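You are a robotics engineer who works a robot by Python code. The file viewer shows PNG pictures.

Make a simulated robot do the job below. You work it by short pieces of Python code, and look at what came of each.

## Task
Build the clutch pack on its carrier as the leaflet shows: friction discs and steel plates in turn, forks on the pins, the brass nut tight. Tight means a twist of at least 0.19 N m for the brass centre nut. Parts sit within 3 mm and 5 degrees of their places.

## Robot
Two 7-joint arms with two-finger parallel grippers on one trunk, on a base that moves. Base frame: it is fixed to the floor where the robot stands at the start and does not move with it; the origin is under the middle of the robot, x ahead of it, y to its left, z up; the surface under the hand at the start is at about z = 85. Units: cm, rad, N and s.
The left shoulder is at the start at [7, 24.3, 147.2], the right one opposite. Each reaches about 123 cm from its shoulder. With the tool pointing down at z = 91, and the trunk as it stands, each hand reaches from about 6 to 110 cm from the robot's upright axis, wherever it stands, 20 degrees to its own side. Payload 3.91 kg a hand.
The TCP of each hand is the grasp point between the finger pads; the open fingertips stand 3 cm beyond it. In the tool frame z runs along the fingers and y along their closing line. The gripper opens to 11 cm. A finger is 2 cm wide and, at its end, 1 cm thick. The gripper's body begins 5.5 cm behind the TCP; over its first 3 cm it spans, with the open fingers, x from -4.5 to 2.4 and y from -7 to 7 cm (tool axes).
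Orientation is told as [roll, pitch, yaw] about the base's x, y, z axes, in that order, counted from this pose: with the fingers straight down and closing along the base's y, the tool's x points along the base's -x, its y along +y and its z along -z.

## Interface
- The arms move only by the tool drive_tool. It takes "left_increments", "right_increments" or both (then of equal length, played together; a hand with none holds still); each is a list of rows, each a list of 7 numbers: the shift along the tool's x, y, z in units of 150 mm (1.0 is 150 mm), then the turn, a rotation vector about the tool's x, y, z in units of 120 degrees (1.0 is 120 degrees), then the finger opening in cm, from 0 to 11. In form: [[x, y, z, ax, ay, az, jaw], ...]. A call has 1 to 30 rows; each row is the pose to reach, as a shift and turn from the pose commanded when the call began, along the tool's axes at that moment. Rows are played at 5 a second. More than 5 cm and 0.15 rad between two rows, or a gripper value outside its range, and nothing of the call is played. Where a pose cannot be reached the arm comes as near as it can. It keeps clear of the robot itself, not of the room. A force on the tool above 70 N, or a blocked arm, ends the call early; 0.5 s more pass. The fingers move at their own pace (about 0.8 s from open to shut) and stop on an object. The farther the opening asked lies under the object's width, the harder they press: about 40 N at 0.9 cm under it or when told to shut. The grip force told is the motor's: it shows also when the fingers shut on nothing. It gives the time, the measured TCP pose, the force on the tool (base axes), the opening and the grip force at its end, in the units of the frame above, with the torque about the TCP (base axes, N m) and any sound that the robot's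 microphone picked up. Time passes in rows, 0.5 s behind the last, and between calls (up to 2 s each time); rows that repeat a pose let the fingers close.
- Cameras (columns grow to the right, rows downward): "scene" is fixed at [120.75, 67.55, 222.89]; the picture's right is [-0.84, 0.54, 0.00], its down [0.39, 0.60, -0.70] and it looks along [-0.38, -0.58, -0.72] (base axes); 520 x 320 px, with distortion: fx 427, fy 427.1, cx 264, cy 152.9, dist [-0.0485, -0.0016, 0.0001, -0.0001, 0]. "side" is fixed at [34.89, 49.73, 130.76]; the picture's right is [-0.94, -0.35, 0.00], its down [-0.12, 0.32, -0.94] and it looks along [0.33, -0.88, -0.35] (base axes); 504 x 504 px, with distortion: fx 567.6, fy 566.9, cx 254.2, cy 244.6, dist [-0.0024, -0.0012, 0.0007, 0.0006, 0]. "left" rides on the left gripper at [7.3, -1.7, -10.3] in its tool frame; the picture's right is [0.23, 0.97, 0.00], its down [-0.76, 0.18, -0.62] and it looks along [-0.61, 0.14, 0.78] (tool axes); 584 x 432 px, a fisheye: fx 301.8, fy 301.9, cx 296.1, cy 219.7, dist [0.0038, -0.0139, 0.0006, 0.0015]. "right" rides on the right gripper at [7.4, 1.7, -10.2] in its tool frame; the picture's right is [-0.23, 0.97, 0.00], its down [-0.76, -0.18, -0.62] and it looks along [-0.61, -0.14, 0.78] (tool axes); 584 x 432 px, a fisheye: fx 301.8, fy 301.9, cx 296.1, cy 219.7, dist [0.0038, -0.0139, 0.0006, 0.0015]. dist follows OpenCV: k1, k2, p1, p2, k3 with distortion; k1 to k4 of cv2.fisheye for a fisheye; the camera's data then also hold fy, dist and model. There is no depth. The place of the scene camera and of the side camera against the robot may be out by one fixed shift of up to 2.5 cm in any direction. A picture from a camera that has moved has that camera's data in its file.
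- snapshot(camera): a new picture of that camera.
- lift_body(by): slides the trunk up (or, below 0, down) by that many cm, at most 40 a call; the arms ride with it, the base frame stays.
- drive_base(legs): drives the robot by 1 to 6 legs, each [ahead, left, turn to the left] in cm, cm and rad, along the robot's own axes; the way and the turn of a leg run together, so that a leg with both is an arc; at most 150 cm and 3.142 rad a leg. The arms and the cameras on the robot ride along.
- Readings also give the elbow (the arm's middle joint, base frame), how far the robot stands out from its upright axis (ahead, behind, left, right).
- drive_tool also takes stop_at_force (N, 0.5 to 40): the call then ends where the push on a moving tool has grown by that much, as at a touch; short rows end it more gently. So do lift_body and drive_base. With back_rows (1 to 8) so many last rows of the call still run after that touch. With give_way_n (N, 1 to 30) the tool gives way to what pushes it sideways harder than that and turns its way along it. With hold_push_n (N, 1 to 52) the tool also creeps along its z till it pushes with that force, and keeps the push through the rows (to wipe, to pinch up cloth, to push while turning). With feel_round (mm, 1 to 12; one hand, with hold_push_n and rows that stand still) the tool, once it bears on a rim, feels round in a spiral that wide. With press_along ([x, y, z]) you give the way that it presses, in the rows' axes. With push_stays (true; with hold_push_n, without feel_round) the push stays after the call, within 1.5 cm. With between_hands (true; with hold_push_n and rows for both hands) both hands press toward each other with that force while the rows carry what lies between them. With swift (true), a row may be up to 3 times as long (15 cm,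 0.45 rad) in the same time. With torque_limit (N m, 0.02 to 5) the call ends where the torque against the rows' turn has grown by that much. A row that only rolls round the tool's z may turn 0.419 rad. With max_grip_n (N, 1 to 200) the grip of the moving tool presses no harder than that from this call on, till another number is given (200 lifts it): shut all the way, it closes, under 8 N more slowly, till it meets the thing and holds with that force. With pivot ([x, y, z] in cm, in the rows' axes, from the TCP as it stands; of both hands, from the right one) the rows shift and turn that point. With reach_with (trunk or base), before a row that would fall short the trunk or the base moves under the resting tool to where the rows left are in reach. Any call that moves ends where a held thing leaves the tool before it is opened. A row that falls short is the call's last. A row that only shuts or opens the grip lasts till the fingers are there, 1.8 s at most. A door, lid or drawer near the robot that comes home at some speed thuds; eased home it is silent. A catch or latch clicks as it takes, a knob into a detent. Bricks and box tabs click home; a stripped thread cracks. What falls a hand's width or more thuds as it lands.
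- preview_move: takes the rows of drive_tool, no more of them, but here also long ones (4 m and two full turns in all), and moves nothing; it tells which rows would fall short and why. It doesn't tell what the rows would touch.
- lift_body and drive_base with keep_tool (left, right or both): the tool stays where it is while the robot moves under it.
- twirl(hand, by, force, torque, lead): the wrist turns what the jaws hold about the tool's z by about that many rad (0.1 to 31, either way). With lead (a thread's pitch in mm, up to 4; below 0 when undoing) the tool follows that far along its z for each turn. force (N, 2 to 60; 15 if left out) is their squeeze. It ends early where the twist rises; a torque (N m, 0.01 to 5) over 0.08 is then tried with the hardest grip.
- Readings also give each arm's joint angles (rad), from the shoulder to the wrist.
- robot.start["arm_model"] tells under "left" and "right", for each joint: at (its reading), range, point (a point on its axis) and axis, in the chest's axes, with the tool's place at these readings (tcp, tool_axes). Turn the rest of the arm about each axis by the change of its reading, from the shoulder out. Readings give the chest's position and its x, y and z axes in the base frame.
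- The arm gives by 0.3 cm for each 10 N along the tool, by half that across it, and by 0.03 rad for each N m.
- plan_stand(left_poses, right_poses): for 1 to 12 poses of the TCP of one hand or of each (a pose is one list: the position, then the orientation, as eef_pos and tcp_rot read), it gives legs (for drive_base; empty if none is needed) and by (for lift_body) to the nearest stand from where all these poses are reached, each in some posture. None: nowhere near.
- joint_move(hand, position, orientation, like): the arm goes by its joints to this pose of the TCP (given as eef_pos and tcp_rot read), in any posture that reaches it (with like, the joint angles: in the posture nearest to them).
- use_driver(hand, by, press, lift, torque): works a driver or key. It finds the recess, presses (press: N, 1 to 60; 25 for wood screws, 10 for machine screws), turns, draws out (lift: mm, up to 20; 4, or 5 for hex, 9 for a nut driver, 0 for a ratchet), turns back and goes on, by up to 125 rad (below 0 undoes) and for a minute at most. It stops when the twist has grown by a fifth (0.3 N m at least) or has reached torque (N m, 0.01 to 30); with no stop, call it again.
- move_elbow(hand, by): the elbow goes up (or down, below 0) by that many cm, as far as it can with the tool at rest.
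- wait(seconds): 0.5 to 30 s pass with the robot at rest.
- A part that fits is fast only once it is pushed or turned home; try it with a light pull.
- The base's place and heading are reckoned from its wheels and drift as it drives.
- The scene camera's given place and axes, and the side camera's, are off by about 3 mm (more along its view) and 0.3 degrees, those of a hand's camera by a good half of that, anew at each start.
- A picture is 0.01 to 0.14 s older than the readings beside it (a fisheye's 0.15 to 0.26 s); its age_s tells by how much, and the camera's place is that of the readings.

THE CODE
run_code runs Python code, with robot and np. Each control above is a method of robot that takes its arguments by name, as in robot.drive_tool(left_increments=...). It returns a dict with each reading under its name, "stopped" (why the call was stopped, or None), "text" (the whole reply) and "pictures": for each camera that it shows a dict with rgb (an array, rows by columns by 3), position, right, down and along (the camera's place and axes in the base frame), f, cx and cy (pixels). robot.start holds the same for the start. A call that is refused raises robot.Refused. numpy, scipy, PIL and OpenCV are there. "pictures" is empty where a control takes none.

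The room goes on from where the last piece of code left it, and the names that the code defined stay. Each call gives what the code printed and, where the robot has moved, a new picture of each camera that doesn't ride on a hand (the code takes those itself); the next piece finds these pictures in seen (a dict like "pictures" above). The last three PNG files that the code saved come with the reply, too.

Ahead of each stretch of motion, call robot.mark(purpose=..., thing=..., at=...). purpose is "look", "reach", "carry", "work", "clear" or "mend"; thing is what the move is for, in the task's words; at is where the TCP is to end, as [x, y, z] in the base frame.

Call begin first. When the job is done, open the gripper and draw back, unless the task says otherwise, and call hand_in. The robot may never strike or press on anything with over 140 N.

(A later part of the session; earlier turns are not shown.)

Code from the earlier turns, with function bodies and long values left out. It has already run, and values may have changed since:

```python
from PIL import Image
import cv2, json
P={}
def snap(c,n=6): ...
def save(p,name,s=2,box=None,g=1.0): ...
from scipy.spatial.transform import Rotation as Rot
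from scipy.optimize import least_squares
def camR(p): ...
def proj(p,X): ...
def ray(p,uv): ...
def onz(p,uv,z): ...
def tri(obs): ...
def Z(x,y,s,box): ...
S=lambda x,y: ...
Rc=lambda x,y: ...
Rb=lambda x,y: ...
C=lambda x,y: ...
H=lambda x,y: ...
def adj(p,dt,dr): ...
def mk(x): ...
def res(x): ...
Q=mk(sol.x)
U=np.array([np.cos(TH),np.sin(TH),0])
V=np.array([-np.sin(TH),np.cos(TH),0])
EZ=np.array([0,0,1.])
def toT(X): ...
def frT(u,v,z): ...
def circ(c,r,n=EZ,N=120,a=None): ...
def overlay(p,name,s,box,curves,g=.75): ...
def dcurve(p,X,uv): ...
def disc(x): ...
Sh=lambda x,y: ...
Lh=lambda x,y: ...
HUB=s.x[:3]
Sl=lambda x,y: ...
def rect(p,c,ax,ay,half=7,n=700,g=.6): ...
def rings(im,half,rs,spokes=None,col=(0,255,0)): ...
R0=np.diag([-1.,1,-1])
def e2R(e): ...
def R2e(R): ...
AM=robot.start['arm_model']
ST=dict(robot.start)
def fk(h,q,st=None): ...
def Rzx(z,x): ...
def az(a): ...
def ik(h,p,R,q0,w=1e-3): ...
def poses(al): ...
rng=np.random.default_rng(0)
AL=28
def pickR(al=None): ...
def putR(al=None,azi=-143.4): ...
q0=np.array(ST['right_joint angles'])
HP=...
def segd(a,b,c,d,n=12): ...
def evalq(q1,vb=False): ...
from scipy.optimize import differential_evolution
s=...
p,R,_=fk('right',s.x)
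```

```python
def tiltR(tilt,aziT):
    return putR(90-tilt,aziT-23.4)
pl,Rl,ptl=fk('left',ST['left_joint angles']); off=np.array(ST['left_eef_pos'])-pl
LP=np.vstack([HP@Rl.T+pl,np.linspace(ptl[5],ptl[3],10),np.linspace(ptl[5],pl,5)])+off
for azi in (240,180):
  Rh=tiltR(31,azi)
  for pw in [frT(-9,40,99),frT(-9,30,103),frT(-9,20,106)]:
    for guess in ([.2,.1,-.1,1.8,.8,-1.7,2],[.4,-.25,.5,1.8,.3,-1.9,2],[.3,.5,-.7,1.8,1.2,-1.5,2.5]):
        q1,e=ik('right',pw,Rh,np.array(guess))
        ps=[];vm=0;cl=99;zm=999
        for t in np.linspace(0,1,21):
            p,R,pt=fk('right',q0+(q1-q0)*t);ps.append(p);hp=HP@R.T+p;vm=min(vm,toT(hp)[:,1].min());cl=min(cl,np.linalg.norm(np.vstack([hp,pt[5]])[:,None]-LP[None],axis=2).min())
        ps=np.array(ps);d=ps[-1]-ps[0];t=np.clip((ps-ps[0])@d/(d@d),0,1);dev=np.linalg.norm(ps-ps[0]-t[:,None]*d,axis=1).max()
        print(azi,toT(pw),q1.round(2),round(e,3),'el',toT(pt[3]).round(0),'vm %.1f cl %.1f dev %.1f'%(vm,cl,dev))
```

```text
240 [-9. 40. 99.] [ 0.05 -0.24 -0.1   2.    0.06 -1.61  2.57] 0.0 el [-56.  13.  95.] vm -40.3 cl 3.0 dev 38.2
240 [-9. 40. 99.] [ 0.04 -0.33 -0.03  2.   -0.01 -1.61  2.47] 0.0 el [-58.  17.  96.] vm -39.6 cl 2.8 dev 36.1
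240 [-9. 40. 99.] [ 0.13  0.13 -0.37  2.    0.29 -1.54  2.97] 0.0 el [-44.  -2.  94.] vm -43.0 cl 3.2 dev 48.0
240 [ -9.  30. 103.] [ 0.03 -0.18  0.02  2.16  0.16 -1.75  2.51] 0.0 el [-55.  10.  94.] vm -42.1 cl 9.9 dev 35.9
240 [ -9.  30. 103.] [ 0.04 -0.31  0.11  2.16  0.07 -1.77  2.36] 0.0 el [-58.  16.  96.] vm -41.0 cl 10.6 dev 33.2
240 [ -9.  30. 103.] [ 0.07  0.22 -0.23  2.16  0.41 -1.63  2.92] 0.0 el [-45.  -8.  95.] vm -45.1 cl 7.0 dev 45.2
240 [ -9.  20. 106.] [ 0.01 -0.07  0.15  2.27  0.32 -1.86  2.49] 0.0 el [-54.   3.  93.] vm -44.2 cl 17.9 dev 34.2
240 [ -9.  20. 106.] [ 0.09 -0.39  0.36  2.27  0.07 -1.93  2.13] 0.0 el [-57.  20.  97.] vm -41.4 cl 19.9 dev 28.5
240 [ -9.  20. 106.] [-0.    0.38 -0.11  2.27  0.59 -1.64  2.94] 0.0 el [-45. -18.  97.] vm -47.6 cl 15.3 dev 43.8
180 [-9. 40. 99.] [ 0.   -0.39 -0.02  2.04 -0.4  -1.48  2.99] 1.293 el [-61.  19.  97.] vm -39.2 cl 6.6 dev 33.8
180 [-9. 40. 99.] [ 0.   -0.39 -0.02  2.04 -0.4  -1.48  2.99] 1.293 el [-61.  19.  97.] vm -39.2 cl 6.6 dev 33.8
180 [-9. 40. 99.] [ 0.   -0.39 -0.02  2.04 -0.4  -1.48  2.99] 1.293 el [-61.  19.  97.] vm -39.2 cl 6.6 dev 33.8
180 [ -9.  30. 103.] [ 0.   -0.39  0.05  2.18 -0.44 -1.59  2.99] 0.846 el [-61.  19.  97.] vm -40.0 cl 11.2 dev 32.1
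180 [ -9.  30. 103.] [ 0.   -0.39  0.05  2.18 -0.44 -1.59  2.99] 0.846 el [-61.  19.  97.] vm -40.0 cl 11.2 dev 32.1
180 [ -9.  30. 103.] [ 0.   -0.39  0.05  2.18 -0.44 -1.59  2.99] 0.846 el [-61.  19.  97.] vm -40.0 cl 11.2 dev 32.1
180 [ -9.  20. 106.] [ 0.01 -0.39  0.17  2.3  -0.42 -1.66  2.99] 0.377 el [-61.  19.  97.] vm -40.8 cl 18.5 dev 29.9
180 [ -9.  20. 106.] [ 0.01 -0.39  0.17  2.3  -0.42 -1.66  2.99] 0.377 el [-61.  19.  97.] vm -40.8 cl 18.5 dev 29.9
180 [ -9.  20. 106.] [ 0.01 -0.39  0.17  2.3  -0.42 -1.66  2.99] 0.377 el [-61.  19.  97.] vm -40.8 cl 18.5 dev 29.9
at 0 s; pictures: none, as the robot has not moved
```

```python
def jpath(qa,qb):
    ps=[];vm=0;cl=99;lf=99
    for t in np.linspace(0,1,21):
        p,R,pt=fk('right',qa+(qb-qa)*t);ps.append(p);hp=HP@R.T+p;T_=toT(hp);vm=min(vm,T_[:,1].min());cl=min(cl,np.linalg.norm(np.vstack([hp,pt[5],pt[3]])[:,None]-LP[None],axis=2).min())
        a=np.array([26.4,85.8]);d=np.array([15.2,25.9]);x=T_[:,[0,2]]-a;lf=min(lf,np.linalg.norm(x-np.clip(x@d/(d@d),0,1)[:,None]*d,axis=1).min())
    ps=np.array(ps);d=ps[-1]-ps[0];t=np.clip((ps-ps[0])@d/(d@d),0,1);dev=np.linalg.norm(ps-ps[0]-t[:,None]*d,axis=1).max()
    return 'el %s vm %.1f cl %.1f leaf %.1f dev %.1f zmin %.1f L %.0f'%(toT(pt[3]).round(0),vm,cl,lf,dev,ps[:,2].min(),np.linalg.norm(np.diff(ps,axis=0),axis=1).sum())
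Rp=pickR();bb=-Rp[:,2]
for back in (12,):
    pw=frT(14.85,-12.1,91.2)+back*bb
    for guess in ([.27,.63,-.15,1.53,.2,-1.93,1.96],[.4,.2,.4,1.53,-.4,-1.9,1.5],[.61,-.22,.93,1.53,-1.04,-1.5,1.06],[.9,-.35,1.3,1.53,-1.3,-1.2,.95],[1.16,-.35,1.73,1.53,-1.58,-.93,.9],[1.5,-.22,2.22,1.53,-2.05,-.56,1.03]):
        q1,e=ik('right',pw,Rp,np.array(guess));print(back,q1.round(2),round(e,3),jpath(q0,q1))
```

```text
12 [ 0.47  0.87 -0.52  1.63  0.59 -1.99  2.26] 0.0 el [-23. -31. 116.] vm -49.9 cl 24.3 leaf 9.3 dev 60.3 zmin 101.8 L 187
12 [ 0.41  0.07  0.4   1.63 -0.64 -1.97  1.31] 0.0 el [-31.   3.  99.] vm -45.2 cl 24.3 leaf 7.0 dev 35.8 zmin 101.8 L 121
12 [ 0.64 -0.25  0.83  1.63 -1.08 -1.64  1.03] 0.0 el [-30.  22. 106.] vm -42.1 cl 23.3 leaf 7.1 dev 28.6 zmin 101.8 L 99
12 [ 0.83 -0.37  1.11  1.63 -1.29 -1.42  0.94] 0.0 el [-27.  29. 114.] vm -40.7 cl 21.5 leaf 7.5 dev 24.9 zmin 101.8 L 89
12 [ 1.46 -0.39  1.98  1.63 -1.87 -0.79  0.94] 0.0 el [-17.  35. 140.] vm -39.3 cl 19.8 leaf 9.4 dev 15.9 zmin 101.8 L 72
12 [ 1.67 -0.27  2.28  1.63 -2.22 -0.57  1.12] 0.0 el [-12.  30. 150.] vm -40.5 cl 24.0 leaf 10.1 dev 13.9 zmin 101.8 L 72
at 0 s; pictures: none, as the robot has not moved
```

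```python
pw=frT(14.85,-12.1,91.2)+11*bb
best=None
for w in np.linspace(0,1,9):
    g=np.array([.83,-.37,1.11,1.63,-1.29,-1.42,.94])*(1-w)+w*np.array([1.67,-.27,2.28,1.63,-2.22,-.57,1.12])
    q1,e=ik('right',pw,Rp,g);s_=jpath(q0,q1);print(q1.round(2),round(e,3),s_)
```

```text
[ 0.83 -0.37  1.12  1.62 -1.28 -1.41  0.94] 0.0 el [-27.  29. 113.] vm -40.8 cl 21.6 leaf 7.1 dev 24.7 zmin 100.9 L 89
[ 0.82 -0.36  1.11  1.62 -1.27 -1.42  0.95] 0.0 el [-27.  29. 113.] vm -40.8 cl 21.7 leaf 7.1 dev 24.9 zmin 100.9 L 90
[ 0.81 -0.36  1.09  1.62 -1.26 -1.43  0.95] 0.0 el [-27.  29. 113.] vm -40.9 cl 21.8 leaf 7.1 dev 25.0 zmin 100.9 L 90
[ 0.86 -0.39  1.17  1.62 -1.31 -1.37  0.93] 0.0 el [-26.  30. 115.] vm -40.5 cl 21.1 leaf 7.2 dev 24.1 zmin 100.9 L 88
[ 1.48 -0.37  2.02  1.62 -1.9  -0.75  0.96] 0.0 el [-16.  34. 141.] vm -39.6 cl 20.4 leaf 9.1 dev 15.5 zmin 100.9 L 72
[ 1.52 -0.35  2.08  1.62 -1.96 -0.71  0.98] 0.0 el [-15.  33. 143.] vm -39.8 cl 21.4 leaf 9.3 dev 15.1 zmin 100.9 L 72
[ 1.56 -0.33  2.14  1.62 -2.02 -0.67  1.01] 0.0 el [-14.  33. 145.] vm -39.9 cl 22.3 leaf 9.4 dev 14.7 zmin 100.9 L 72
[ 1.6  -0.3   2.2   1.62 -2.09 -0.62  1.05] 0.0 el [-13.  32. 147.] vm -40.2 cl 23.2 leaf 9.5 dev 14.3 zmin 100.9 L 72
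[ 1.65 -0.26  2.28  1.62 -2.21 -0.56  1.12] 0.0 el [-12.  30. 149.] vm -40.7 cl 24.1 leaf 9.7 dev 13.9 zmin 100.9 L 73
at 0 s; pictures: none, as the robot has not moved
```

```python
qg,e=ik('right',pw,Rp,np.array([.61,-.22,.93,1.53,-1.04,-1.5,1.06]))
def evalq(qa,vb=False):
    c=0;Ls=0;A=0;info=[]
    for a,b in ((q0,qa),(qa,qg)):
        ps=[];vm=0;Rs=[];um=0
        for t in np.linspace(0,1,9):
            p,R,pt=fk('right',a+(b-a)*t);ps.append(p);Rs.append(R);T_=toT(HP@R.T+p);vm=min(vm,T_[:,1].min())
            um=max(um,(T_[:,0]-(np.minimum(T_[:,2],115)-85.8)*.587).max())
            if vb: print(round(t,2),toT(p).round(1),T_[:,1].min().round(1),'wr',toT(pt[5]).round(1),'el',toT(pt[3]).round(1))
        ps=np.array(ps);d=ps[-1]-ps[0];t=np.clip((ps-ps[0])@d/(d@d),0,1);dev=np.linalg.norm(ps-ps[0]-t[:,None]*d,axis=1).max()
        L=np.linalg.norm(np.diff(ps,axis=0),axis=1).sum();an=sum(np.linalg.norm(cv2.Rodrigues(x@y.T)[0]) for x,y in zip(Rs,Rs[1:]))
        c+=L+15*an+10*max(0,-40-vm)+10*max(0,dev-15)+10*max(0,um-21)+10*max(0,100.8-ps[:,2].min())+8*np.abs(b-a).sum();info.append((L,an,vm,dev,um))
    return (c,np.array(info)) if vb else c
from scipy.optimize import minimize
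lo,hi=np.array(AM['right']['range']).T
bnd=list(zip(lo+.1,hi-.1));bnd[5]=(-1.8,-.5);bnd[0]=(0,.8)
s=minimize(evalq,np.clip(q0+.7*(qg-q0),*np.array(bnd).T),bounds=bnd,method='Powell',options=dict(maxfev=3000))
qa=s.x;print(qa,qg,evalq(qa,True));print(jpath(q0,qa),jpath(qa,qg))
```

```text
0.0 [  4.6 -24.2 120.8] -31.6 wr [  4.4 -24.3 139.8] el [-10.2  23.1 132.8]
0.12 [  4.8 -29.  120.4] -35.4 wr [  5.7 -22.6 138.3] el [-11.6  23.5 129.5]
0.25 [  5.7 -32.9 121.9] -38.9 wr [  6.8 -20.8 136.5] el [-13.2  23.9 126.3]
0.38 [  7.8 -35.2 124.6] -40.0 wr [  7.8 -18.9 134.4] el [-15.   24.2 123.2]
0.5 [ 11.1 -35.2 127.7] -38.2 wr [  8.6 -16.9 132.1] el [-17.   24.4 120.3]
0.62 [ 15.3 -32.8 130.3] -37.6 wr [  9.3 -14.8 129.5] el [-19.2  24.5 117.4]
0.75 [ 19.8 -28.  131.4] -34.2 wr [  9.7 -12.6 126.7] el [-21.6  24.6 114.8]
0.88 [ 23.9 -21.1 130.6] -27.8 wr [  9.8 -10.4 123.7] el [-24.1  24.6 112.3]
1.0 [ 26.7 -12.9 127.4] -19.2 wr [  9.6  -8.1 120.5] el [-26.8  24.5 109.9]
0.0 [ 26.7 -12.9 127.4] -19.2 wr [  9.6  -8.1 120.5] el [-26.8  24.5 109.9]
0.12 [ 28.9  -8.7 124.6] -14.1 wr [ 10.5  -7.  120.3] el [-27.1  24.2 109.4]
0.25 [ 30.2  -5.2 120.4] -11.4 wr [ 11.3  -5.9 120.1] el [-27.4  23.8 108.9]
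0.38 [ 30.4  -2.8 115.4] -9.1 wr [ 12.   -4.7 119.9] el [-27.8  23.5 108.5]
0.5 [ 29.2  -1.8 110.3] -7.5 wr [ 12.7  -3.4 119.6] el [-28.1  23.1 108. ]
0.62 [ 26.7  -2.1 105.8] -6.8 wr [ 13.3  -2.1 119.2] el [-28.5  22.8 107.5]
0.75 [ 23.3  -3.4 102.5] -7.2 wr [ 13.9  -0.8 118.7] el [-28.9  22.4 107. ]
0.88 [ 19.2  -5.2 100.8] -8.0 wr [ 14.4   0.6 118.2] el [-29.3  22.1 106.6]
1.0 [ 14.9  -6.9 100.9] -8.3 wr [ 14.8   2.  117.7] el [-29.7  21.7 106.1]
[ 0.755 -0.287  1.109  1.775  1.051 -0.5    1.031] [ 0.638 -0.249  0.839  1.62  -1.079 -1.625  1.031] (np.float64(240.0496753475287), array([[ 47.25 ,   3.042, -40.   ,  14.716,  14.73 ],
       [ 41.613,   2.568, -19.157,  12.189,  20.288]]))
el [-27.  25. 110.] vm -40.0 cl 22.9 leaf 17.4 dev 14.8 zmin 120.3 L 48 el [-30.  22. 106.] vm -19.2 cl 32.6 leaf 5.1 dev 12.2 zmin 100.7 L 42
at 0 s; pictures: none, as the robot has not moved
```

```python
def upd(r,h=None):
    for k,v in r.items():
        if k not in('pictures',): ST[k]=v
    for h_ in ([h] if h else ['left','right']):
        if h_+'_eef_pos' in r: print('t',r['time'],h_,'stop:',r['stopped'],'| pos',r[h_+'_eef_pos'],'T',toT(r[h_+'_eef_pos']).round(2),'rot',r[h_+'_tcp_rot'],'F',r[h_+'_contact_force'],'M',r[h_+'_wrist_torque'],'w',r[h_+'_width'],'g',r[h_+'_grip_force'],'\n   q',r[h_+'_joint angles'],'elT',toT(r[h_+'_elbow']).round(0))
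    ex={k:v for k,v in r.items() if k not in robot.start}
    if ex: print('   extra',ex)
    return r
def cur(h): return np.array(ST[h+'_eef_pos'],float),e2R(ST[h+'_tcp_rot'])
L_=lambda x:[float(v) for v in x]
offR=np.array(ST['right_eef_pos'])-fk('right',q0)[0]
qa2=qa.copy();qa2[3]+=.04
pa,Ra,_=fk('right',qa2);pa=pa+offR
print(jpath(q0,qa2),jpath(qa2,qg))
robot.mark(purpose='reach',thing='first friction disc',at=L_(pw))
try:
    r=upd(robot.joint_move(hand='right',position=L_(pa),orientation=L_(R2e(Ra)),like=L_(qa2)));print(r['text'])
    qn=np.array(r['right_joint angles']);print(jpath(qn,qg))
    if r['stopped'] is None and np.abs(qn-qa2).max()<.3:
        r=upd(robot.joint_move(hand='right',position=L_(pw),orientation=L_(R2e(Rp)),like=L_(qg)))
        A1=snap('right',6);save(A1,'a.png',2,None,.75)
except robot.Refused as e: print('refused',e)
```

```text
el [-27.  25. 110.] vm -40.3 cl 22.9 leaf 19.7 dev 15.0 zmin 120.4 L 47 el [-30.  22. 106.] vm -20.3 cl 32.6 leaf 5.5 dev 12.3 zmin 100.7 L 43
refused it found no way there; nothing moved
at 0 s; pictures: scene, side
```

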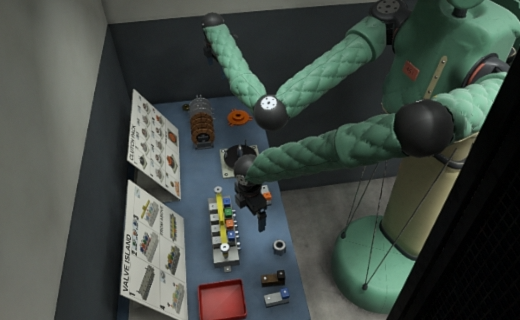

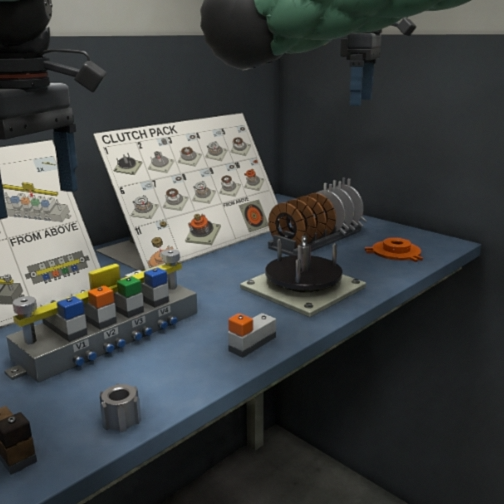

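```python
def lg(R): return Rot.from_matrix(R).as_rotvec()
def ex(v): return Rot.from_rotvec(v).as_matrix()
def row(base,p,R,j):
    p0,Rb_=base;return L_(np.r_[Rb_.T@(np.asarray(p)-p0)/15,lg(Rb_.T@R)/np.radians(120),j])
def pv(h,wps):
    try:
        r=robot.preview_move(**{h+'_increments':[row(cur(h),p,R,11) for p,R in wps]});print(r['text']);return r
    except robot.Refused as e: print('refused',e)
def Rd(aT): return Rzx(-EZ,az(aT-23.4))
p0,Rr0=cur('right')
def cyc(v,Rk,Rt,z=90.3):
    c=frT(14.85,v,91.2);return [(c+8*EZ-2.4*Rk[:,2],Rk),(c-2.4*Rk[:,2],Rk),(c+8*EZ-2.4*Rk[:,2],Rk),(frT(0,0,98)-2.4*Rt[:,2],Rt),(frT(0,0,z)-2.4*Rt[:,2],Rt),(frT(0,0,98)-2.4*Rt[:,2],Rt)]
a=np.radians(25);Rm=Rzx(np.sin(a)*V-np.cos(a)*EZ,-V)
print('mirrored');r=pv('right',cyc(-12.1,Rm,putR(25,96.6))+cyc(-33.6,Rm,putR(25,96.6)));print(r.keys())
print('short roll');pv('right',cyc(-12.1,pickR(),putR())+cyc(-33.6,pickR(),putR()))
print('long roll');pv('right',[(frT(8,-20,115),Rd(290)),(frT(12,-15,110),Rd(20))]+cyc(-12.1,pickR(),putR())+cyc(-33.6,pickR(),putR()))
print('nut');pv('right',[(frT(22,-39.7,105),Rd(180)),(frT(22,-39.7,88.5),Rd(180))])
```

```text
mirrored
right hand would fall short: row 4, 5, 6, 7, 10, 11, 12 (row 4: the arm would meet the robot's body; short by 10.8 cm and 0.855 rad; another posture of the arm reaches the last pose; with reach_with the robot looks for a place from which the rows are in reach)
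dict_keys(['stopped', 'text', 'right hand would fall short', 'pictures'])
short roll
right hand would fall short: row 1, 2, 3, 4, 5, 6, 7, 8, 9, 10, 11, 12 (row 1: joint 7 at its end (1 is at the shoulder); short by 7.4 cm and 0.611 rad; another posture of the arm reaches the last pose; with reach_with the robot looks for a place from which the rows are in reach)
long roll
right hand would fall short: row 3, 4, 5, 6, 7, 8, 9, 10, 11, 12, 13, 14 (row 3: joint 7 at its end (1 is at the shoulder); short by 1.4 cm and 0.716 rad; another posture of the arm reaches the last pose; with reach_with the robot looks for a place from which the rows are in reach)
nut
every row is in reach
at 0 s; pictures: scene, side
```

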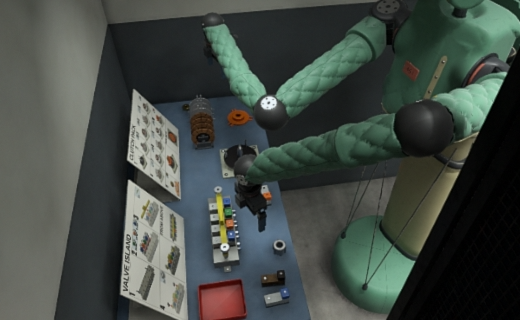

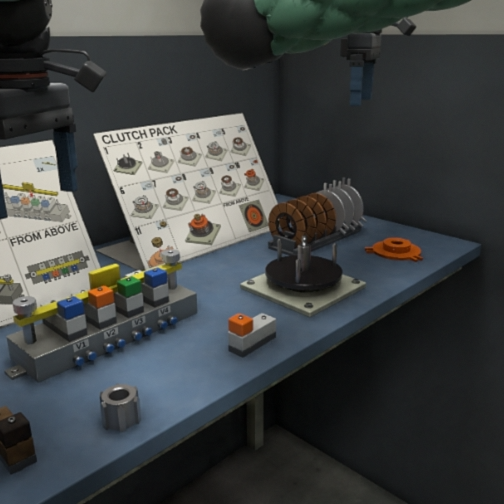

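```python
def unwrap(rows):
    prev=np.zeros(3)
    for r in rows:
        v=np.array(r[3:6]);n=np.linalg.norm(v)
        if n>1e-6:
            alt=v/n*(n-3.0)
            if np.linalg.norm(alt-prev)<np.linalg.norm(v-prev): v=alt
        r[3:6]=L_(v);prev=v
    return rows
def pv(h,wps):
    try:
        r=robot.preview_move(**{h+'_increments':unwrap([row(cur(h),w[0],w[1],11) for w in wps])});print(r['text']);return r
    except robot.Refused as e: print('refused',e)
for al in (28,35,45):
    print('long roll',al);pv('right',[(frT(8,-20,115),Rd(290)),(frT(12,-15,110),Rd(20)),(frT(14,-12,105),Rd(80))]+cyc(-12.1,pickR(al),putR(al))+cyc(-33.6,pickR(al),putR(al)))
```

```text
long roll 28
every row is in reach
long roll 35
every row is in reach
long roll 45
every row is in reach
at 0 s; pictures: scene, side
```

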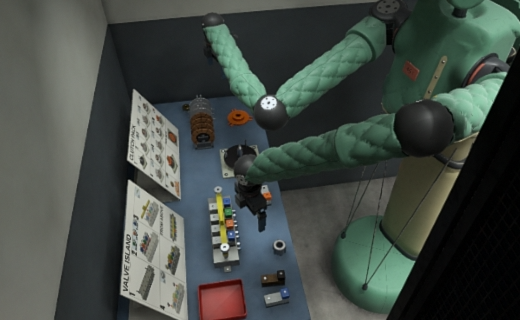

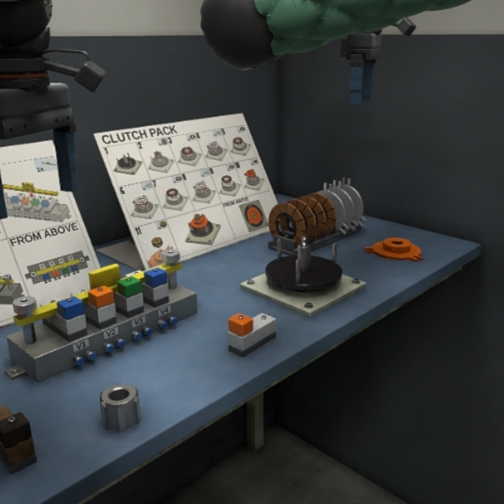

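```python
pre=[(frT(8,-20,115),Rd(290)),(frT(12,-15,110),Rd(20)),(frT(14,-12,105),Rd(80))]
for al,azi in ((22,-143.4),(16,-143.4),(10,-143.4),(28,-133),(28,-153),(28,-123)):
    print(al,azi,end=' ');pv('right',pre+cyc(-12.1,pickR(al),putR(al,azi))+cyc(-33.6,pickR(al),putR(al,azi)))
hb=np.array([69.6,0,88.5])
print('left hub')
for ya,yb in ((-23.2,6.6),(36.8,6.6)):
    Ra_=e2R([0,0,np.radians(ya)]);Rb2=e2R([0,0,np.radians(yb)])
    pv('left',[(hb+10*EZ,Ra_),(hb,Ra_),(hb+12*EZ,Ra_),(frT(0,0,101),Rb2),(frT(0,0,92.5),Rb2)])
print('right hub')
for a1,a2 in ((300,330),(360,30),(240,270)):
    pv('right',[(frT(-3,10,108),Rd((203+a1)/2)),(hb+7*EZ,Rd(a1)),(hb,Rd(a1)),(hb+7*EZ,Rd(a1)),(frT(0,0,101),Rd(a2)),(frT(0,0,92.5),Rd(a2))])
for a1,a2 in ((180,210),(120,150),(240,210)):
    Ra_=tiltR(31,a1);Rb2=tiltR(31,a2)
    pv('right',[(frT(2,-10,113),Rd(250)),(frT(-3,10,108),Rd(300)),(hb+7*EZ,Ra_),(hb,Ra_),(hb+7*EZ,Ra_),(frT(0,0,101),Rb2),(frT(0,0,92.5),Rb2)])
```

```text
22 -143.4 every row is in reach
16 -143.4 every row is in reach
10 -143.4 right hand would fall short: row 7, 8, 9, 13, 14, 15 (row 7: joint 3, 6, 7 at its end (1 is at the shoulder); short by 0.7 cm and 0.052 rad; another posture of the arm reaches the last pose; with reach_with the robot looks for a place from which the rows are in reach)
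28 -133 every row is in reach
28 -153 every row is in reach
28 -123 every row is in reach
left hub
every row is in reach
every row is in reach
right hub
right hand would fall short: row 1, 2, 3, 4, 5 (row 1: the arm would meet the robot's body; short by 3.8 cm and 0.087 rad; another posture of the arm reaches the last pose; with reach_with the robot looks for a place from which the rows are in reach)
right hand would fall short: row 1, 2, 3, 4, 5 (row 1: the arm would meet the robot's body; short by 3.7 cm and 0.14 rad; another posture of the arm reaches the last pose; with reach_with the robot looks for a place from which the rows are in reach)
right hand would fall short: row 1, 2, 3, 4, 5 (row 1: the arm would meet the robot's body; short by 3.8 cm and 0.035 rad; another posture of the arm reaches the last pose; with reach_with the robot looks for a place from which the rows are in reach)
right hand would fall short: row 2, 3, 4, 5, 6, 7 (row 2: the arm would meet the robot's body; short by 3.8 cm and 0.157 rad; another posture of the arm reaches the last pose; with reach_with the robot looks for a place from which the rows are in reach)
right hand would fall short: row 2, 3, 4, 5, 6, 7 (row 2: the arm would meet the robot's body; short by 3.8 cm and 0.157 rad; another posture of the arm reaches the last pose; with reach_with the robot looks for a place from which the rows are in reach)
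right hand would fall short: row 2, 3, 4, 5, 6 (row 2: the arm would meet the robot's body; short by 3.8 cm and 0.157 rad; another posture of the arm reaches the last pose; with reach_with the robot looks for a place from which the rows are in reach)
at 0 s; pictures: scene, side
```

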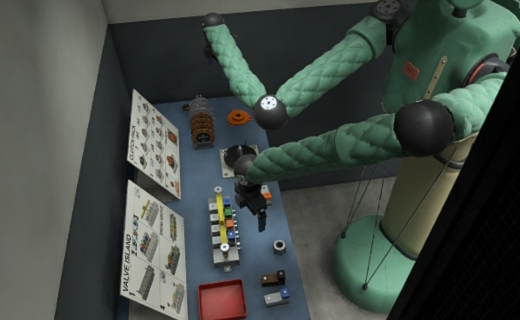

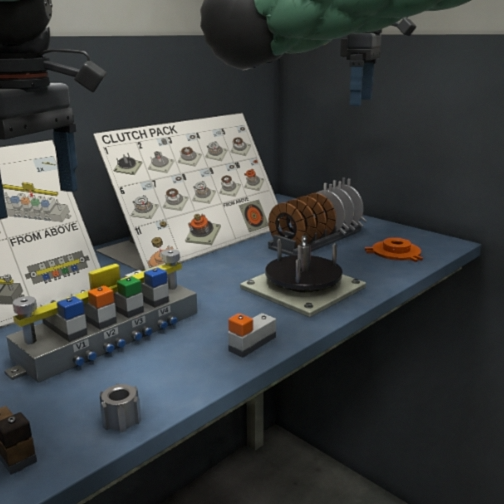

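```python
pv('left',[(np.array([59,-20,122.]),e2R([0,0,0]))])
pv('left',[(np.array([60,-45,125.]),e2R([0,0,0]))])
pv('left',[(np.array([69,0,95.]),e2R([0,0,0])),(np.array([59,-45,95.]),e2R([0,0,0])),(np.array([55,-62,120.]),e2R([0,0,0]))])
ql0=np.array(ST['left_joint angles'])
ptr=fk('right',q0)[2]
for tilt,azi in ((0,210),(31,150),(31,210)):
  for nm,c in (('hub',hb),('car',frT(0,0,99))):
    R=tiltR(tilt+1e-3,azi-(30 if nm=='hub' else 0));print(tilt,azi,nm)
    for g in ([1.9,0,-2.4,1.2,-1.1,.9,-2],[1.5,-.2,-1.9,1.2,-1.4,1.1,-2],[1.,-.3,-1.3,1.2,-1.9,1.4,-2],[.6,-.3,-.8,1.2,-2.4,1.6,-2]):
        q,e=ik('left',c-2*R[:,2],R,np.array(g));pt=fk('left',q)[2]
        print('  ',q.round(2),round(e,3),toT(pt[3]).round(0),round(min(segd(a,b,c_,d,30) for a,b in ((pt[1],pt[3]),(pt[3],pt[5])) for c_,d in ((ptr[1],ptr[3]),(ptr[3],ptr[5]))),1))
```

```text
left hand would fall short: row 1 (row 1: the arm would meet the other arm; short by 14.9 cm and 0.0 rad; the last pose is in reach with the trunk moved by -20.0 cm; with reach_with the robot looks for a place from which the rows are in reach)
left hand would fall short: row 1 (row 1: the arm would meet the other arm; short by 35.6 cm and 0.0 rad; the last pose is in reach with the trunk moved by -20.0 cm; with reach_with the robot looks for a place from which the rows are in reach)
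left hand would fall short: row 3 (row 3: the arm would meet the other arm; short by 25.7 cm and 0.0 rad; no clear posture reaches the last pose from here; it does with the base -14.1 cm ahead and -14.1 to the left and the trunk moved by -15.0; with reach_with the robot looks for a place from which the rows are in reach)
0 210 hub
   [ 1.65  0.15 -2.48  1.62 -1.51  0.67  1.  ] 0.0 [-28.  70. 148.] 31.5
   [ 1.41  0.35 -2.11  1.62 -1.78  1.    0.96] 0.0 [-35.  78. 137.] 32.5
   [ 0.61  0.33 -0.98  1.62 -2.46  1.71  0.53] 0.0 [-53.  69. 106.] 32.5
   [ 0.53  0.28 -0.87  1.62 -2.56  1.76  0.45] 0.0 [-54.  66. 103.] 32.5
0 210 car
   [ 1.43 -0.38 -1.99  1.16 -1.55  1.19  1.68] 0.0 [-22.  41. 139.] 3.0
   [ 1.88 -0.39 -2.53  1.54 -2.85 -0.16 -2.8 ] 1.871 [-23.  41. 159.] 2.8
   [ 1.88 -0.39 -2.53  1.54 -2.85 -0.16 -2.8 ] 1.871 [-23.  41. 159.] 2.8
   [ 1.09 -0.31 -1.57  1.16 -2.05  1.53  1.6 ] 0.0 [-27.  42. 124.] 11.4
31 150 hub
   [ 1.56  0.38 -2.42  1.68 -1.46  0.19 -0.32] 0.0 [-36.  80. 144.] 41.5
   [ 1.36  0.53 -2.09  1.68 -1.68  0.45 -0.32] 0.0 [-43.  84. 135.] 41.5
   [ 0.49  0.45 -0.86  1.68 -2.15  1.24 -0.68] 0.0 [-61.  73. 104.] 41.5
   [ 0.24  0.11 -0.37  1.68 -2.48  1.58 -0.99] 0.0 [-63.  54.  96.] 41.5
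31 150 car
   [ 1.5  -0.27 -2.1   1.48 -2.19  0.77  1.21] 0.0 [-22.  47. 142.] 6.4
   [ 1.44 -0.24 -2.04  1.48 -2.22  0.82  1.16] 0.0 [-22.  49. 139.] 7.7
   [ 0.68 -0.18 -1.25  1.48 -2.76  1.34  0.43] 0.0 [-39.  44. 107.] 18.6
   [ 0.76 -0.16 -1.33  1.48 -2.69  1.3   0.52] 0.0 [-37.  47. 109.] 18.6
31 210 hub
   [ 1.6   0.24 -2.5   1.82  0.44 -0.71 -1.17] 0.0 [-31.  74. 146.] 35.4
   [ 1.42  0.42 -2.23  1.82 -2.65  0.83  1.63] 0.0 [-38.  80. 137.] 35.8
   [ 0.39  0.41 -0.89  1.82 -2.85  1.27  0.54] 0.0 [-63.  69. 101.] 35.8
   [ 0.39  0.41 -0.9   1.82 -2.85  1.27  0.54] 0.0 [-63.  69. 101.] 35.8
31 210 car
   [ 1.31 -0.39 -1.95  1.3  -2.25  1.44  1.99] 0.0 [-23.  40. 133.] 8.0
   [ 1.84 -0.39 -2.47  1.72 -2.71  0.62 -2.99] 2.164 [-22.  41. 157.] 5.8
   [ 1.84 -0.39 -2.47  1.72 -2.71  0.62 -2.99] 2.164 [-22.  41. 157.] 5.8
   [ 0.94 -0.32 -1.57  1.29 -2.74  1.67  1.69] 0.0 [-30.  40. 118.] 17.8
at 0 s; pictures: scene, side
```

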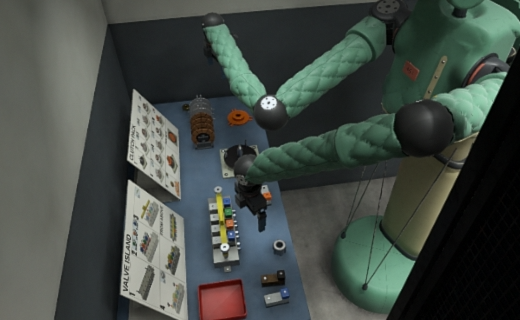

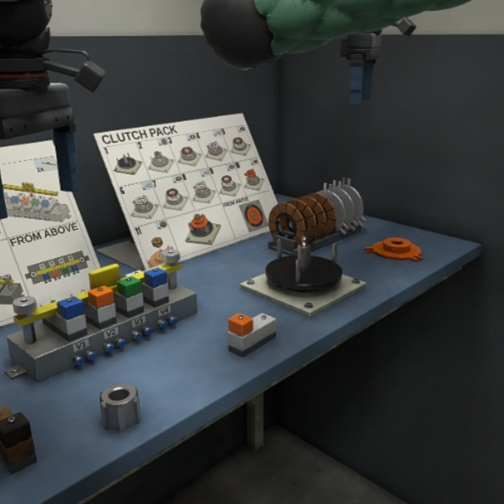

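```python
from scipy.ndimage import gaussian_filter1d
from scipy.spatial.transform import Slerp
JAW={'left':11.,'right':11.}
def plan(h,wps,v=3.5,w=.12,blend=.6,off=None,start=None,n=None,ease=(2,3)):
    """wps: (point,R,jaw); point is the tool-frame point off. returns list of (tcp,R,jaw) rows"""
    off=np.zeros(3) if off is None else np.asarray(off,float)
    p0,Rs=start or cur(h)
    K=[(p0+Rs@off,Rs,JAW[h])]
    for x in wps: K.append((np.asarray(x[0],float),x[1],x[2] if len(x)>2 else K[-1][2]))
    T=[0]
    for a,b in zip(K,K[1:]): T.append(T[-1]+max(np.linalg.norm(b[0]-a[0])/v,np.linalg.norm(lg(a[1].T@b[1]))/w,1e-3))
    N=600;t=np.linspace(0,T[-1],N)
    Pp=np.stack([np.interp(t,T,[k[0][i] for k in K]) for i in range(3)],1);J=np.interp(t,T,[k[2] for k in K])
    q=Slerp(T,Rot.from_matrix([k[1] for k in K]))(np.clip(t,0,T[-1])).as_quat()
    for i in range(1,N):
        if q[i]@q[i-1]<0:q[i]*=-1
    X=np.c_[Pp,q,J]
    if blend and len(K)>2:
        sg=min(blend/T[-1]*N,N/5);Y=np.vstack([2*X[0]-X[:0:-1],X,2*X[-1]-X[-2::-1]]);X=gaussian_filter1d(Y,sg,axis=0)[N-1:2*N-1]
    def prof(m):
        i=np.arange(m);return np.minimum(1,np.minimum((i+1)/(ease[0]+1),(m-i)/(ease[1]+1)))
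    if n is None:
        n=1
        while prof(n).sum()<T[-1]: n+=1
    s=np.cumsum(prof(n));s=s/s[-1]*T[-1];out=[]
    for si in s:
        x=np.array([np.interp(si,t,X[:,i]) for i in range(8)]);R=Rot.from_quat(x[3:7]).as_matrix();out.append((x[:3]-R@off,R,float(np.clip(x[7],0,11))))
    return out
def rows_of(h,path): return unwrap([row(cur(h),*x) for x in path])
def play(h,path,check=True,**kw):
    rows=rows_of(h,path);assert len(rows)<=30,len(rows)
    if check:
        t=robot.preview_move(**{h+'_increments':rows})['text']
        if 'every row is in reach' not in t: raise RuntimeError(t)
    r=robot.drive_tool(**{h+'_increments':rows},**kw);JAW[h]=path[-1][2];upd(r,h)
    for l in r['text'].split('\n'):
        if 'sound' in l or 'heard' in l: print('   !!',l)
    return r
def go(h,wps,v=3.5,w=.12,blend=.6,off=None,n=None,ease=(2,3),**kw): return play(h,plan(h,wps,v,w,blend,off,n=n,ease=ease),**kw)
def grip(h,j,n=1,**kw):
    r=robot.drive_tool(**{h+'_increments':[[0,0,0,0,0,0,float(j)]]*n},**kw);JAW[h]=float(j);upd(r,h)
    for l in r['text'].split('\n'):
        if 'sound' in l or 'heard' in l: print('   !!',l)
    return r
hc=np.array([69.6,0,87.4])
for a1,a2 in ((120,150),(120,90),(60,90)):
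    Ra_=tiltR(31,a1);Rb2=tiltR(31,a2)
    pv('left',[(c-2*R[:,2],R) for c,R in [(hc+8*EZ,Ra_),(hc,Ra_),(hc+9*EZ,Ra_),(frT(0,0,100),Rb2),(frT(0,0,91),Rb2),(frT(0,0,98),Rb2),(frT(-8,22,100),tiltR(55,a2))]])
    for c,R in ((hc,Ra_),(frT(0,0,99),Rb2)):
      for g in ([1.9,0,-2.4,1.2,-1.1,.9,-1],[1.5,-.2,-1.9,1.2,-1.4,1.1,-1],[1.,-.3,-1.3,1.2,-1.9,1.4,-1]):
        q,e=ik('left',c-2*R[:,2],R,np.array(g));pt=fk('left',q)[2]
        print('  ',q.round(2),round(e,3),toT(pt[3]).round(0),round(min(segd(a,b,c_,d,30) for a,b in ((pt[1],pt[3]),(pt[3],pt[5])) for c_,d in ((ptr[1],ptr[3]),(ptr[3],ptr[5]))),1))
print(toT(P['side']['position']))
```

```text
left hand would fall short: row 7 (row 7: joint 5 at its end (1 is at the shoulder); short by 4.1 cm and 0.07 rad; another posture of the arm reaches the last pose; with reach_with the robot looks for a place from which the rows are in reach)
   [ 1.55  0.37 -2.43  1.66 -1.44  0.18 -0.34] 0.0 [-35.  79. 143.] 42.1
   [ 1.34  0.53 -2.08  1.66 -1.68  0.45 -0.33] 0.0 [-43.  84. 134.] 42.2
   [ 0.58  0.51 -1.01  1.66 -2.08  1.13 -0.63] 0.0 [-59.  76. 108.] 42.2
   [ 1.52 -0.28 -2.12  1.48 -2.18  0.75  1.23] 0.0 [-22.  47. 143.] 6.0
   [ 1.47 -0.26 -2.07  1.48 -2.2   0.79  1.19] 0.0 [-22.  48. 140.] 7.0
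   [ 1.   -0.13 -1.59  1.48 -2.5   1.17  0.75] 0.0 [-30.  51. 119.] 16.5
every row is in reach
   [ 1.55  0.37 -2.43  1.66 -1.44  0.18 -0.34] 0.0 [-35.  79. 143.] 42.1
   [ 1.34  0.53 -2.08  1.66 -1.68  0.45 -0.33] 0.0 [-43.  84. 134.] 42.2
   [ 0.58  0.51 -1.01  1.66 -2.08  1.13 -0.63] 0.0 [-59.  76. 108.] 42.2
   [ 1.4  -0.2  -1.99  1.29 -1.28  0.69 -0.66] 0.0 [-23.  51. 137.] 8.6
   [ 1.37 -0.18 -1.94  1.29 -1.35  0.74 -0.64] 0.0 [-23.  51. 135.] 9.4
   [ 0.89 -0.16 -1.33  1.29 -1.98  1.24 -0.7 ] 0.0 [-33.  49. 115.] 16.5
every row is in reach
   [ 1.49  0.28 -2.33  1.39 -0.75  0.84 -1.92] 0.0 [-33.  75. 140.] 41.4
   [ 1.27  0.41 -1.94  1.39 -1.16  1.05 -1.73] 0.0 [-39.  79. 131.] 42.6
   [ 0.76  0.39 -1.12  1.39 -1.76  1.55 -1.68] 0.0 [-49.  74. 111.] 42.7
   [ 1.4  -0.2  -1.99  1.29 -1.28  0.69 -0.66] 0.0 [-23.  51. 137.] 8.6
   [ 1.37 -0.18 -1.94  1.29 -1.35  0.74 -0.64] 0.0 [-23.  51. 135.] 9.4
   [ 0.89 -0.16 -1.33  1.29 -1.98  1.24 -0.7 ] 0.0 [-33.  49. 115.] 16.5
[-59.99   77.543 130.76 ]
at 0 s; pictures: scene, side
```

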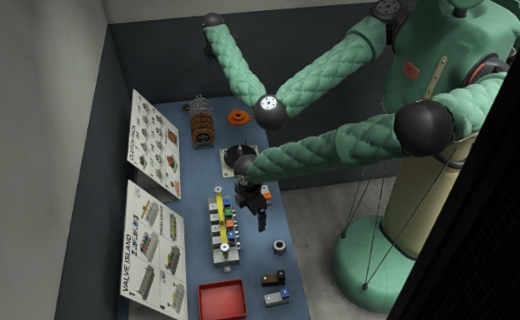

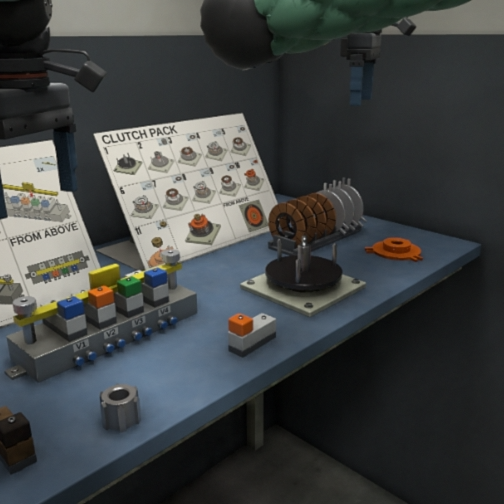

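```python
print('fence',[toT(onz(Q['left'],H(*x),0)).round(0) for x in [(905,38),(1080,320),(1130,480)]])
Rh=tiltR(31,60);OH=np.array([0,0,2.])
robot.mark(purpose='reach',thing='splined hub',at=L_(hc-Rh@OH))
r=go('left',[(hc+6*EZ,Rh,7.5)],off=OH);print(r['text'])
B1=snap('left');SD1=snap('side')
overlay(B1,'a.png',2,(0,0,584,432),[circ(HUB,2.1)])
Image.fromarray(rings(rect(B1,HUB,U,V,3.5,900,.8),3.5,[1.2,2.1,2.5],list(range(30,390,60)))).save('b.png')
```

```text
fence [array([-48.,  92.,   0.]), array([-44., 191.,   0.]), array([-36., 289.,   0.])]
t 2.0 left stop: stopped in row 4 (left hand): the arm was blocked; the commanded pose is now the measured one | pos [78.45, -1.57, 111.66] T [  0.36  47.76 111.66] rot [-0.019, 0.095, 0.105] F [0.5, 0.5, -0.7] M [0.02, 0.0, 0.02] w 9.6 g 0.0 
   q [1.888, 0.223, -2.342, 1.607, -1.093, 0.908, -1.977] elT [-32.  72. 162.]
   extra {"left joints allow a turn about the tool's z of": [1.047, -5.061], 'the left upper arm leant on something, up to 94 N': '', 'hardest press of base, trunk or arm so far': '39 N', 'stops so far': 1, 'stopped in row 4 (left hand)': 'the arm was blocked; the commanded pose is now the measured one'}
time: 2.0
left_eef_pos: [78.45, -1.57, 111.66]
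left_tcp_rot: [-0.019, 0.095, 0.105]
left_contact_force: [0.5, 0.5, -0.7]
left_wrist_torque: [0.02, 0.0, 0.02]
left_width: 9.6
left_grip_force: 0.0
left_joint angles: [1.888, 0.223, -2.342, 1.607, -1.093, 0.908, -1.977]
left_elbow: [58.45, 33.9, 161.66]
right_eef_pos: [55.06, -69.53, 119.95]
right_tcp_rot: [0.004, 0.001, 0.001]
right_contact_force: [-0.9, 0.1, 0.2]
right_wrist_torque: [0.01, 0.01, 0.0]
right_width: 11.01
right_grip_force: 0.1
right_joint angles: [1.292, -0.145, 1.463, 1.93, 1.817, 1.731, 1.391]
right_elbow: [58.97, -20.06, 133.07]
left joints allow a turn about the tool's z of: [1.047, -5.061]
the left upper arm leant on something, up to 94 N
trunk travel left (down, up): [-91.8, 2.2]
robot x, y, heading: [-0.35, 0.0, 0.003]
stands out: [86.8, 27.0, 42.5, 76.6]
chest position: [1.61, -0.29, 147.19]
chest axes: [[0.9999, 0.0002, -0.0109], [-0.0002, 1.0, 0.0019], [0.0109, -0.0019, 0.9999]]
hardest press of base, trunk or arm so far: 39 N
stops so far: 1
stopped in row 4 (left hand): the arm was blocked; the commanded pose is now the measured one
at 2 s; hardest press of base, trunk or arm so far: 39 N; pictures: scene, side, a.png, b.png
```

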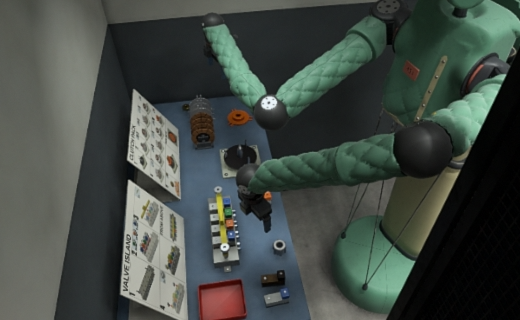

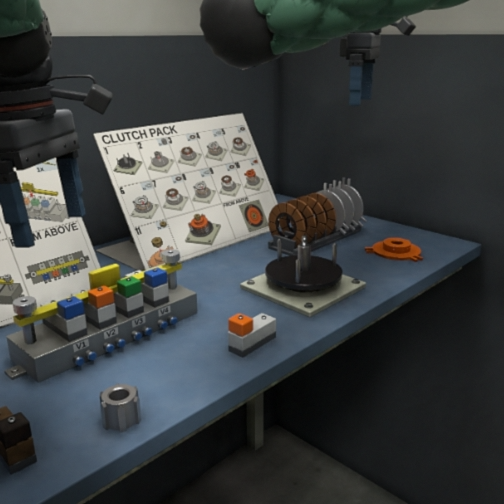

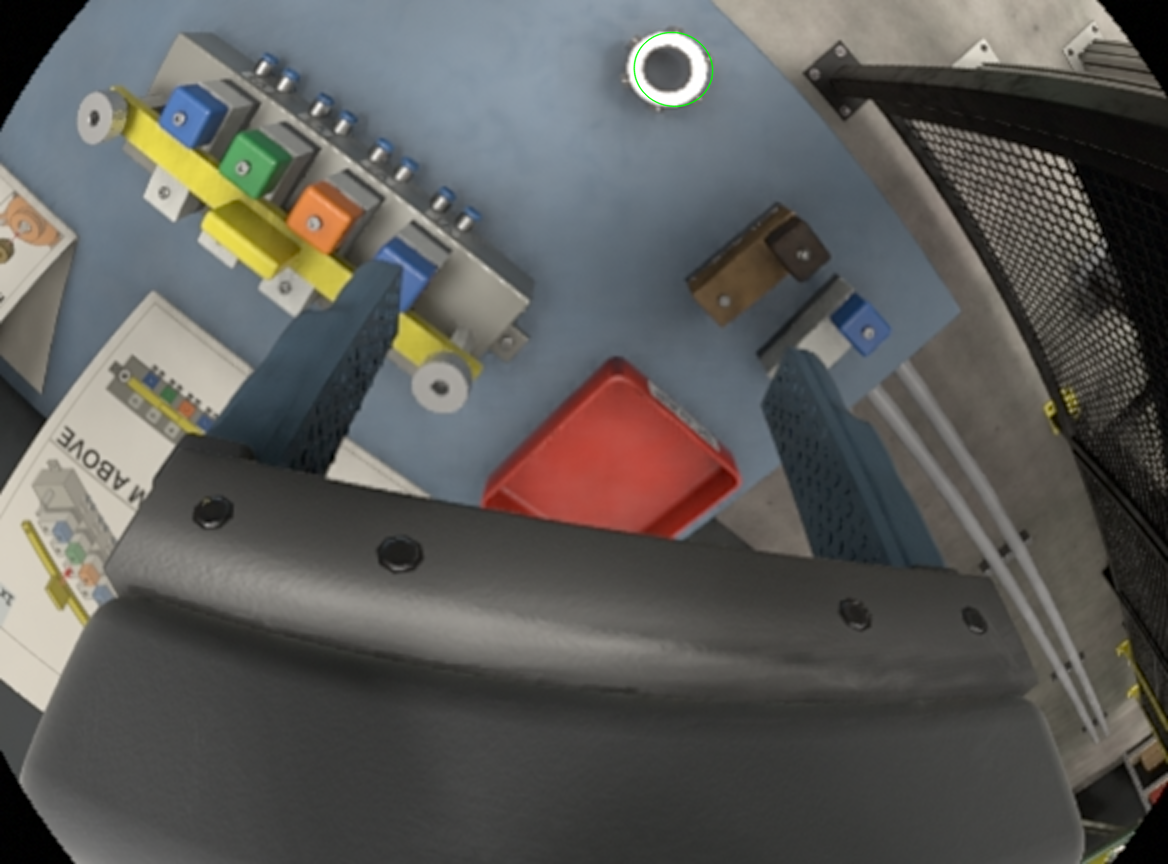

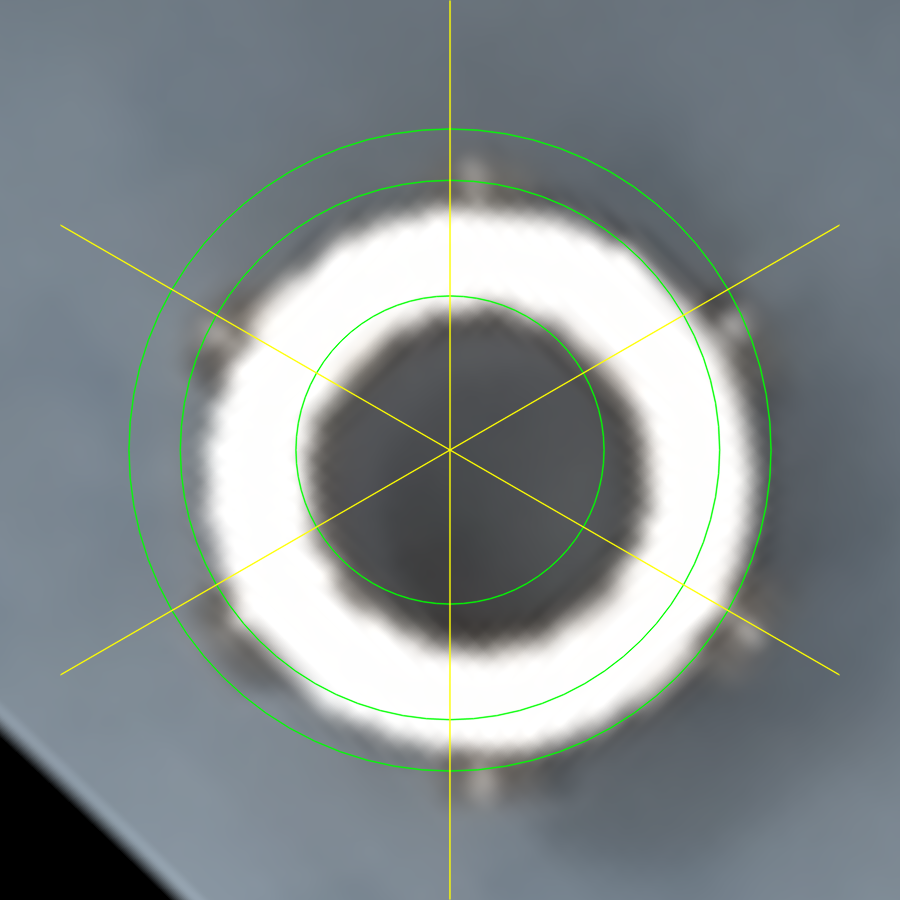

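```python
for x in [(835,75),(838,50),(815,72),(843,107),(975,58),(1085,45)]: print(x,toT(onz(B1,H(*x),0)).round(1))
for x in [(860,66),(950,63),(1050,72),(1160,97),(870,97),(960,128),(1060,152),(1160,185)]:
    v=ray(B1,H(*x));o_=toT(B1['position']);d=np.array([v@U,v@V,v[2]]);print(x,np.degrees(np.arctan2(d[1],d[0])).round(1),(o_+d*(80-o_[1])/d[1]).round(1))
sc=snap('scene')
for x in [(520,14),(480,120),(440,220),(400,318)]:
    v=ray(Q['scene'],x);o_=toT(Q['scene']['position']);d=np.array([v@U,v@V,v[2]]);print(x,o_,np.degrees(np.arctan2(d[1],d[0])).round(1),(o_+d*(80-o_[1])/d[1]).round(1))
save(sc,'a.png',5,(300,0,520,320),.4);save(B1,'b.png',5,(340,0,584,260),.5)
```

```text
(835, 75) [-42.8  74.7   0. ]
(838, 50) [-47.1  71.2   0. ]
(815, 72) [-39.8  71.4  -0. ]
(843, 107) [-39.5  80.8   0. ]
(975, 58) [-74.1  92.3  -0. ]
(1085, 45) [-107.9  108.6    0. ]
(860, 66) 143.0 [-53.  80. -12.]
(950, 63) 143.9 [-54.7  80.   24.8]
(1050, 72) 143.8 [-54.6  80.   52.4]
(1160, 97) 143.2 [-53.4  80.   74.1]
(870, 97) 136.2 [-42.6  80.    9.6]
(960, 128) 133.3 [-38.9  80.   46.2]
(1060, 152) 133.6 [-39.4  80.   67.7]
(1160, 185) 133.9 [-39.6  80.   83.1]
(520, 14) [ 10.345 126.582 222.302] -132.7 [-32.7  80.  194.5]
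(480, 120) [ 10.345 126.582 222.302] -133.7 [-34.2  80.  175. ]
(440, 220) [ 10.345 126.582 222.302] -135.0 [-36.3  80.  145.5]
(400, 318) [ 10.345 126.582 222.302] -137.4 [-40.2  80.   91.7]
at 2 s; hardest press of base, trunk or arm so far: 39 N; pictures: a.png, b.png
```

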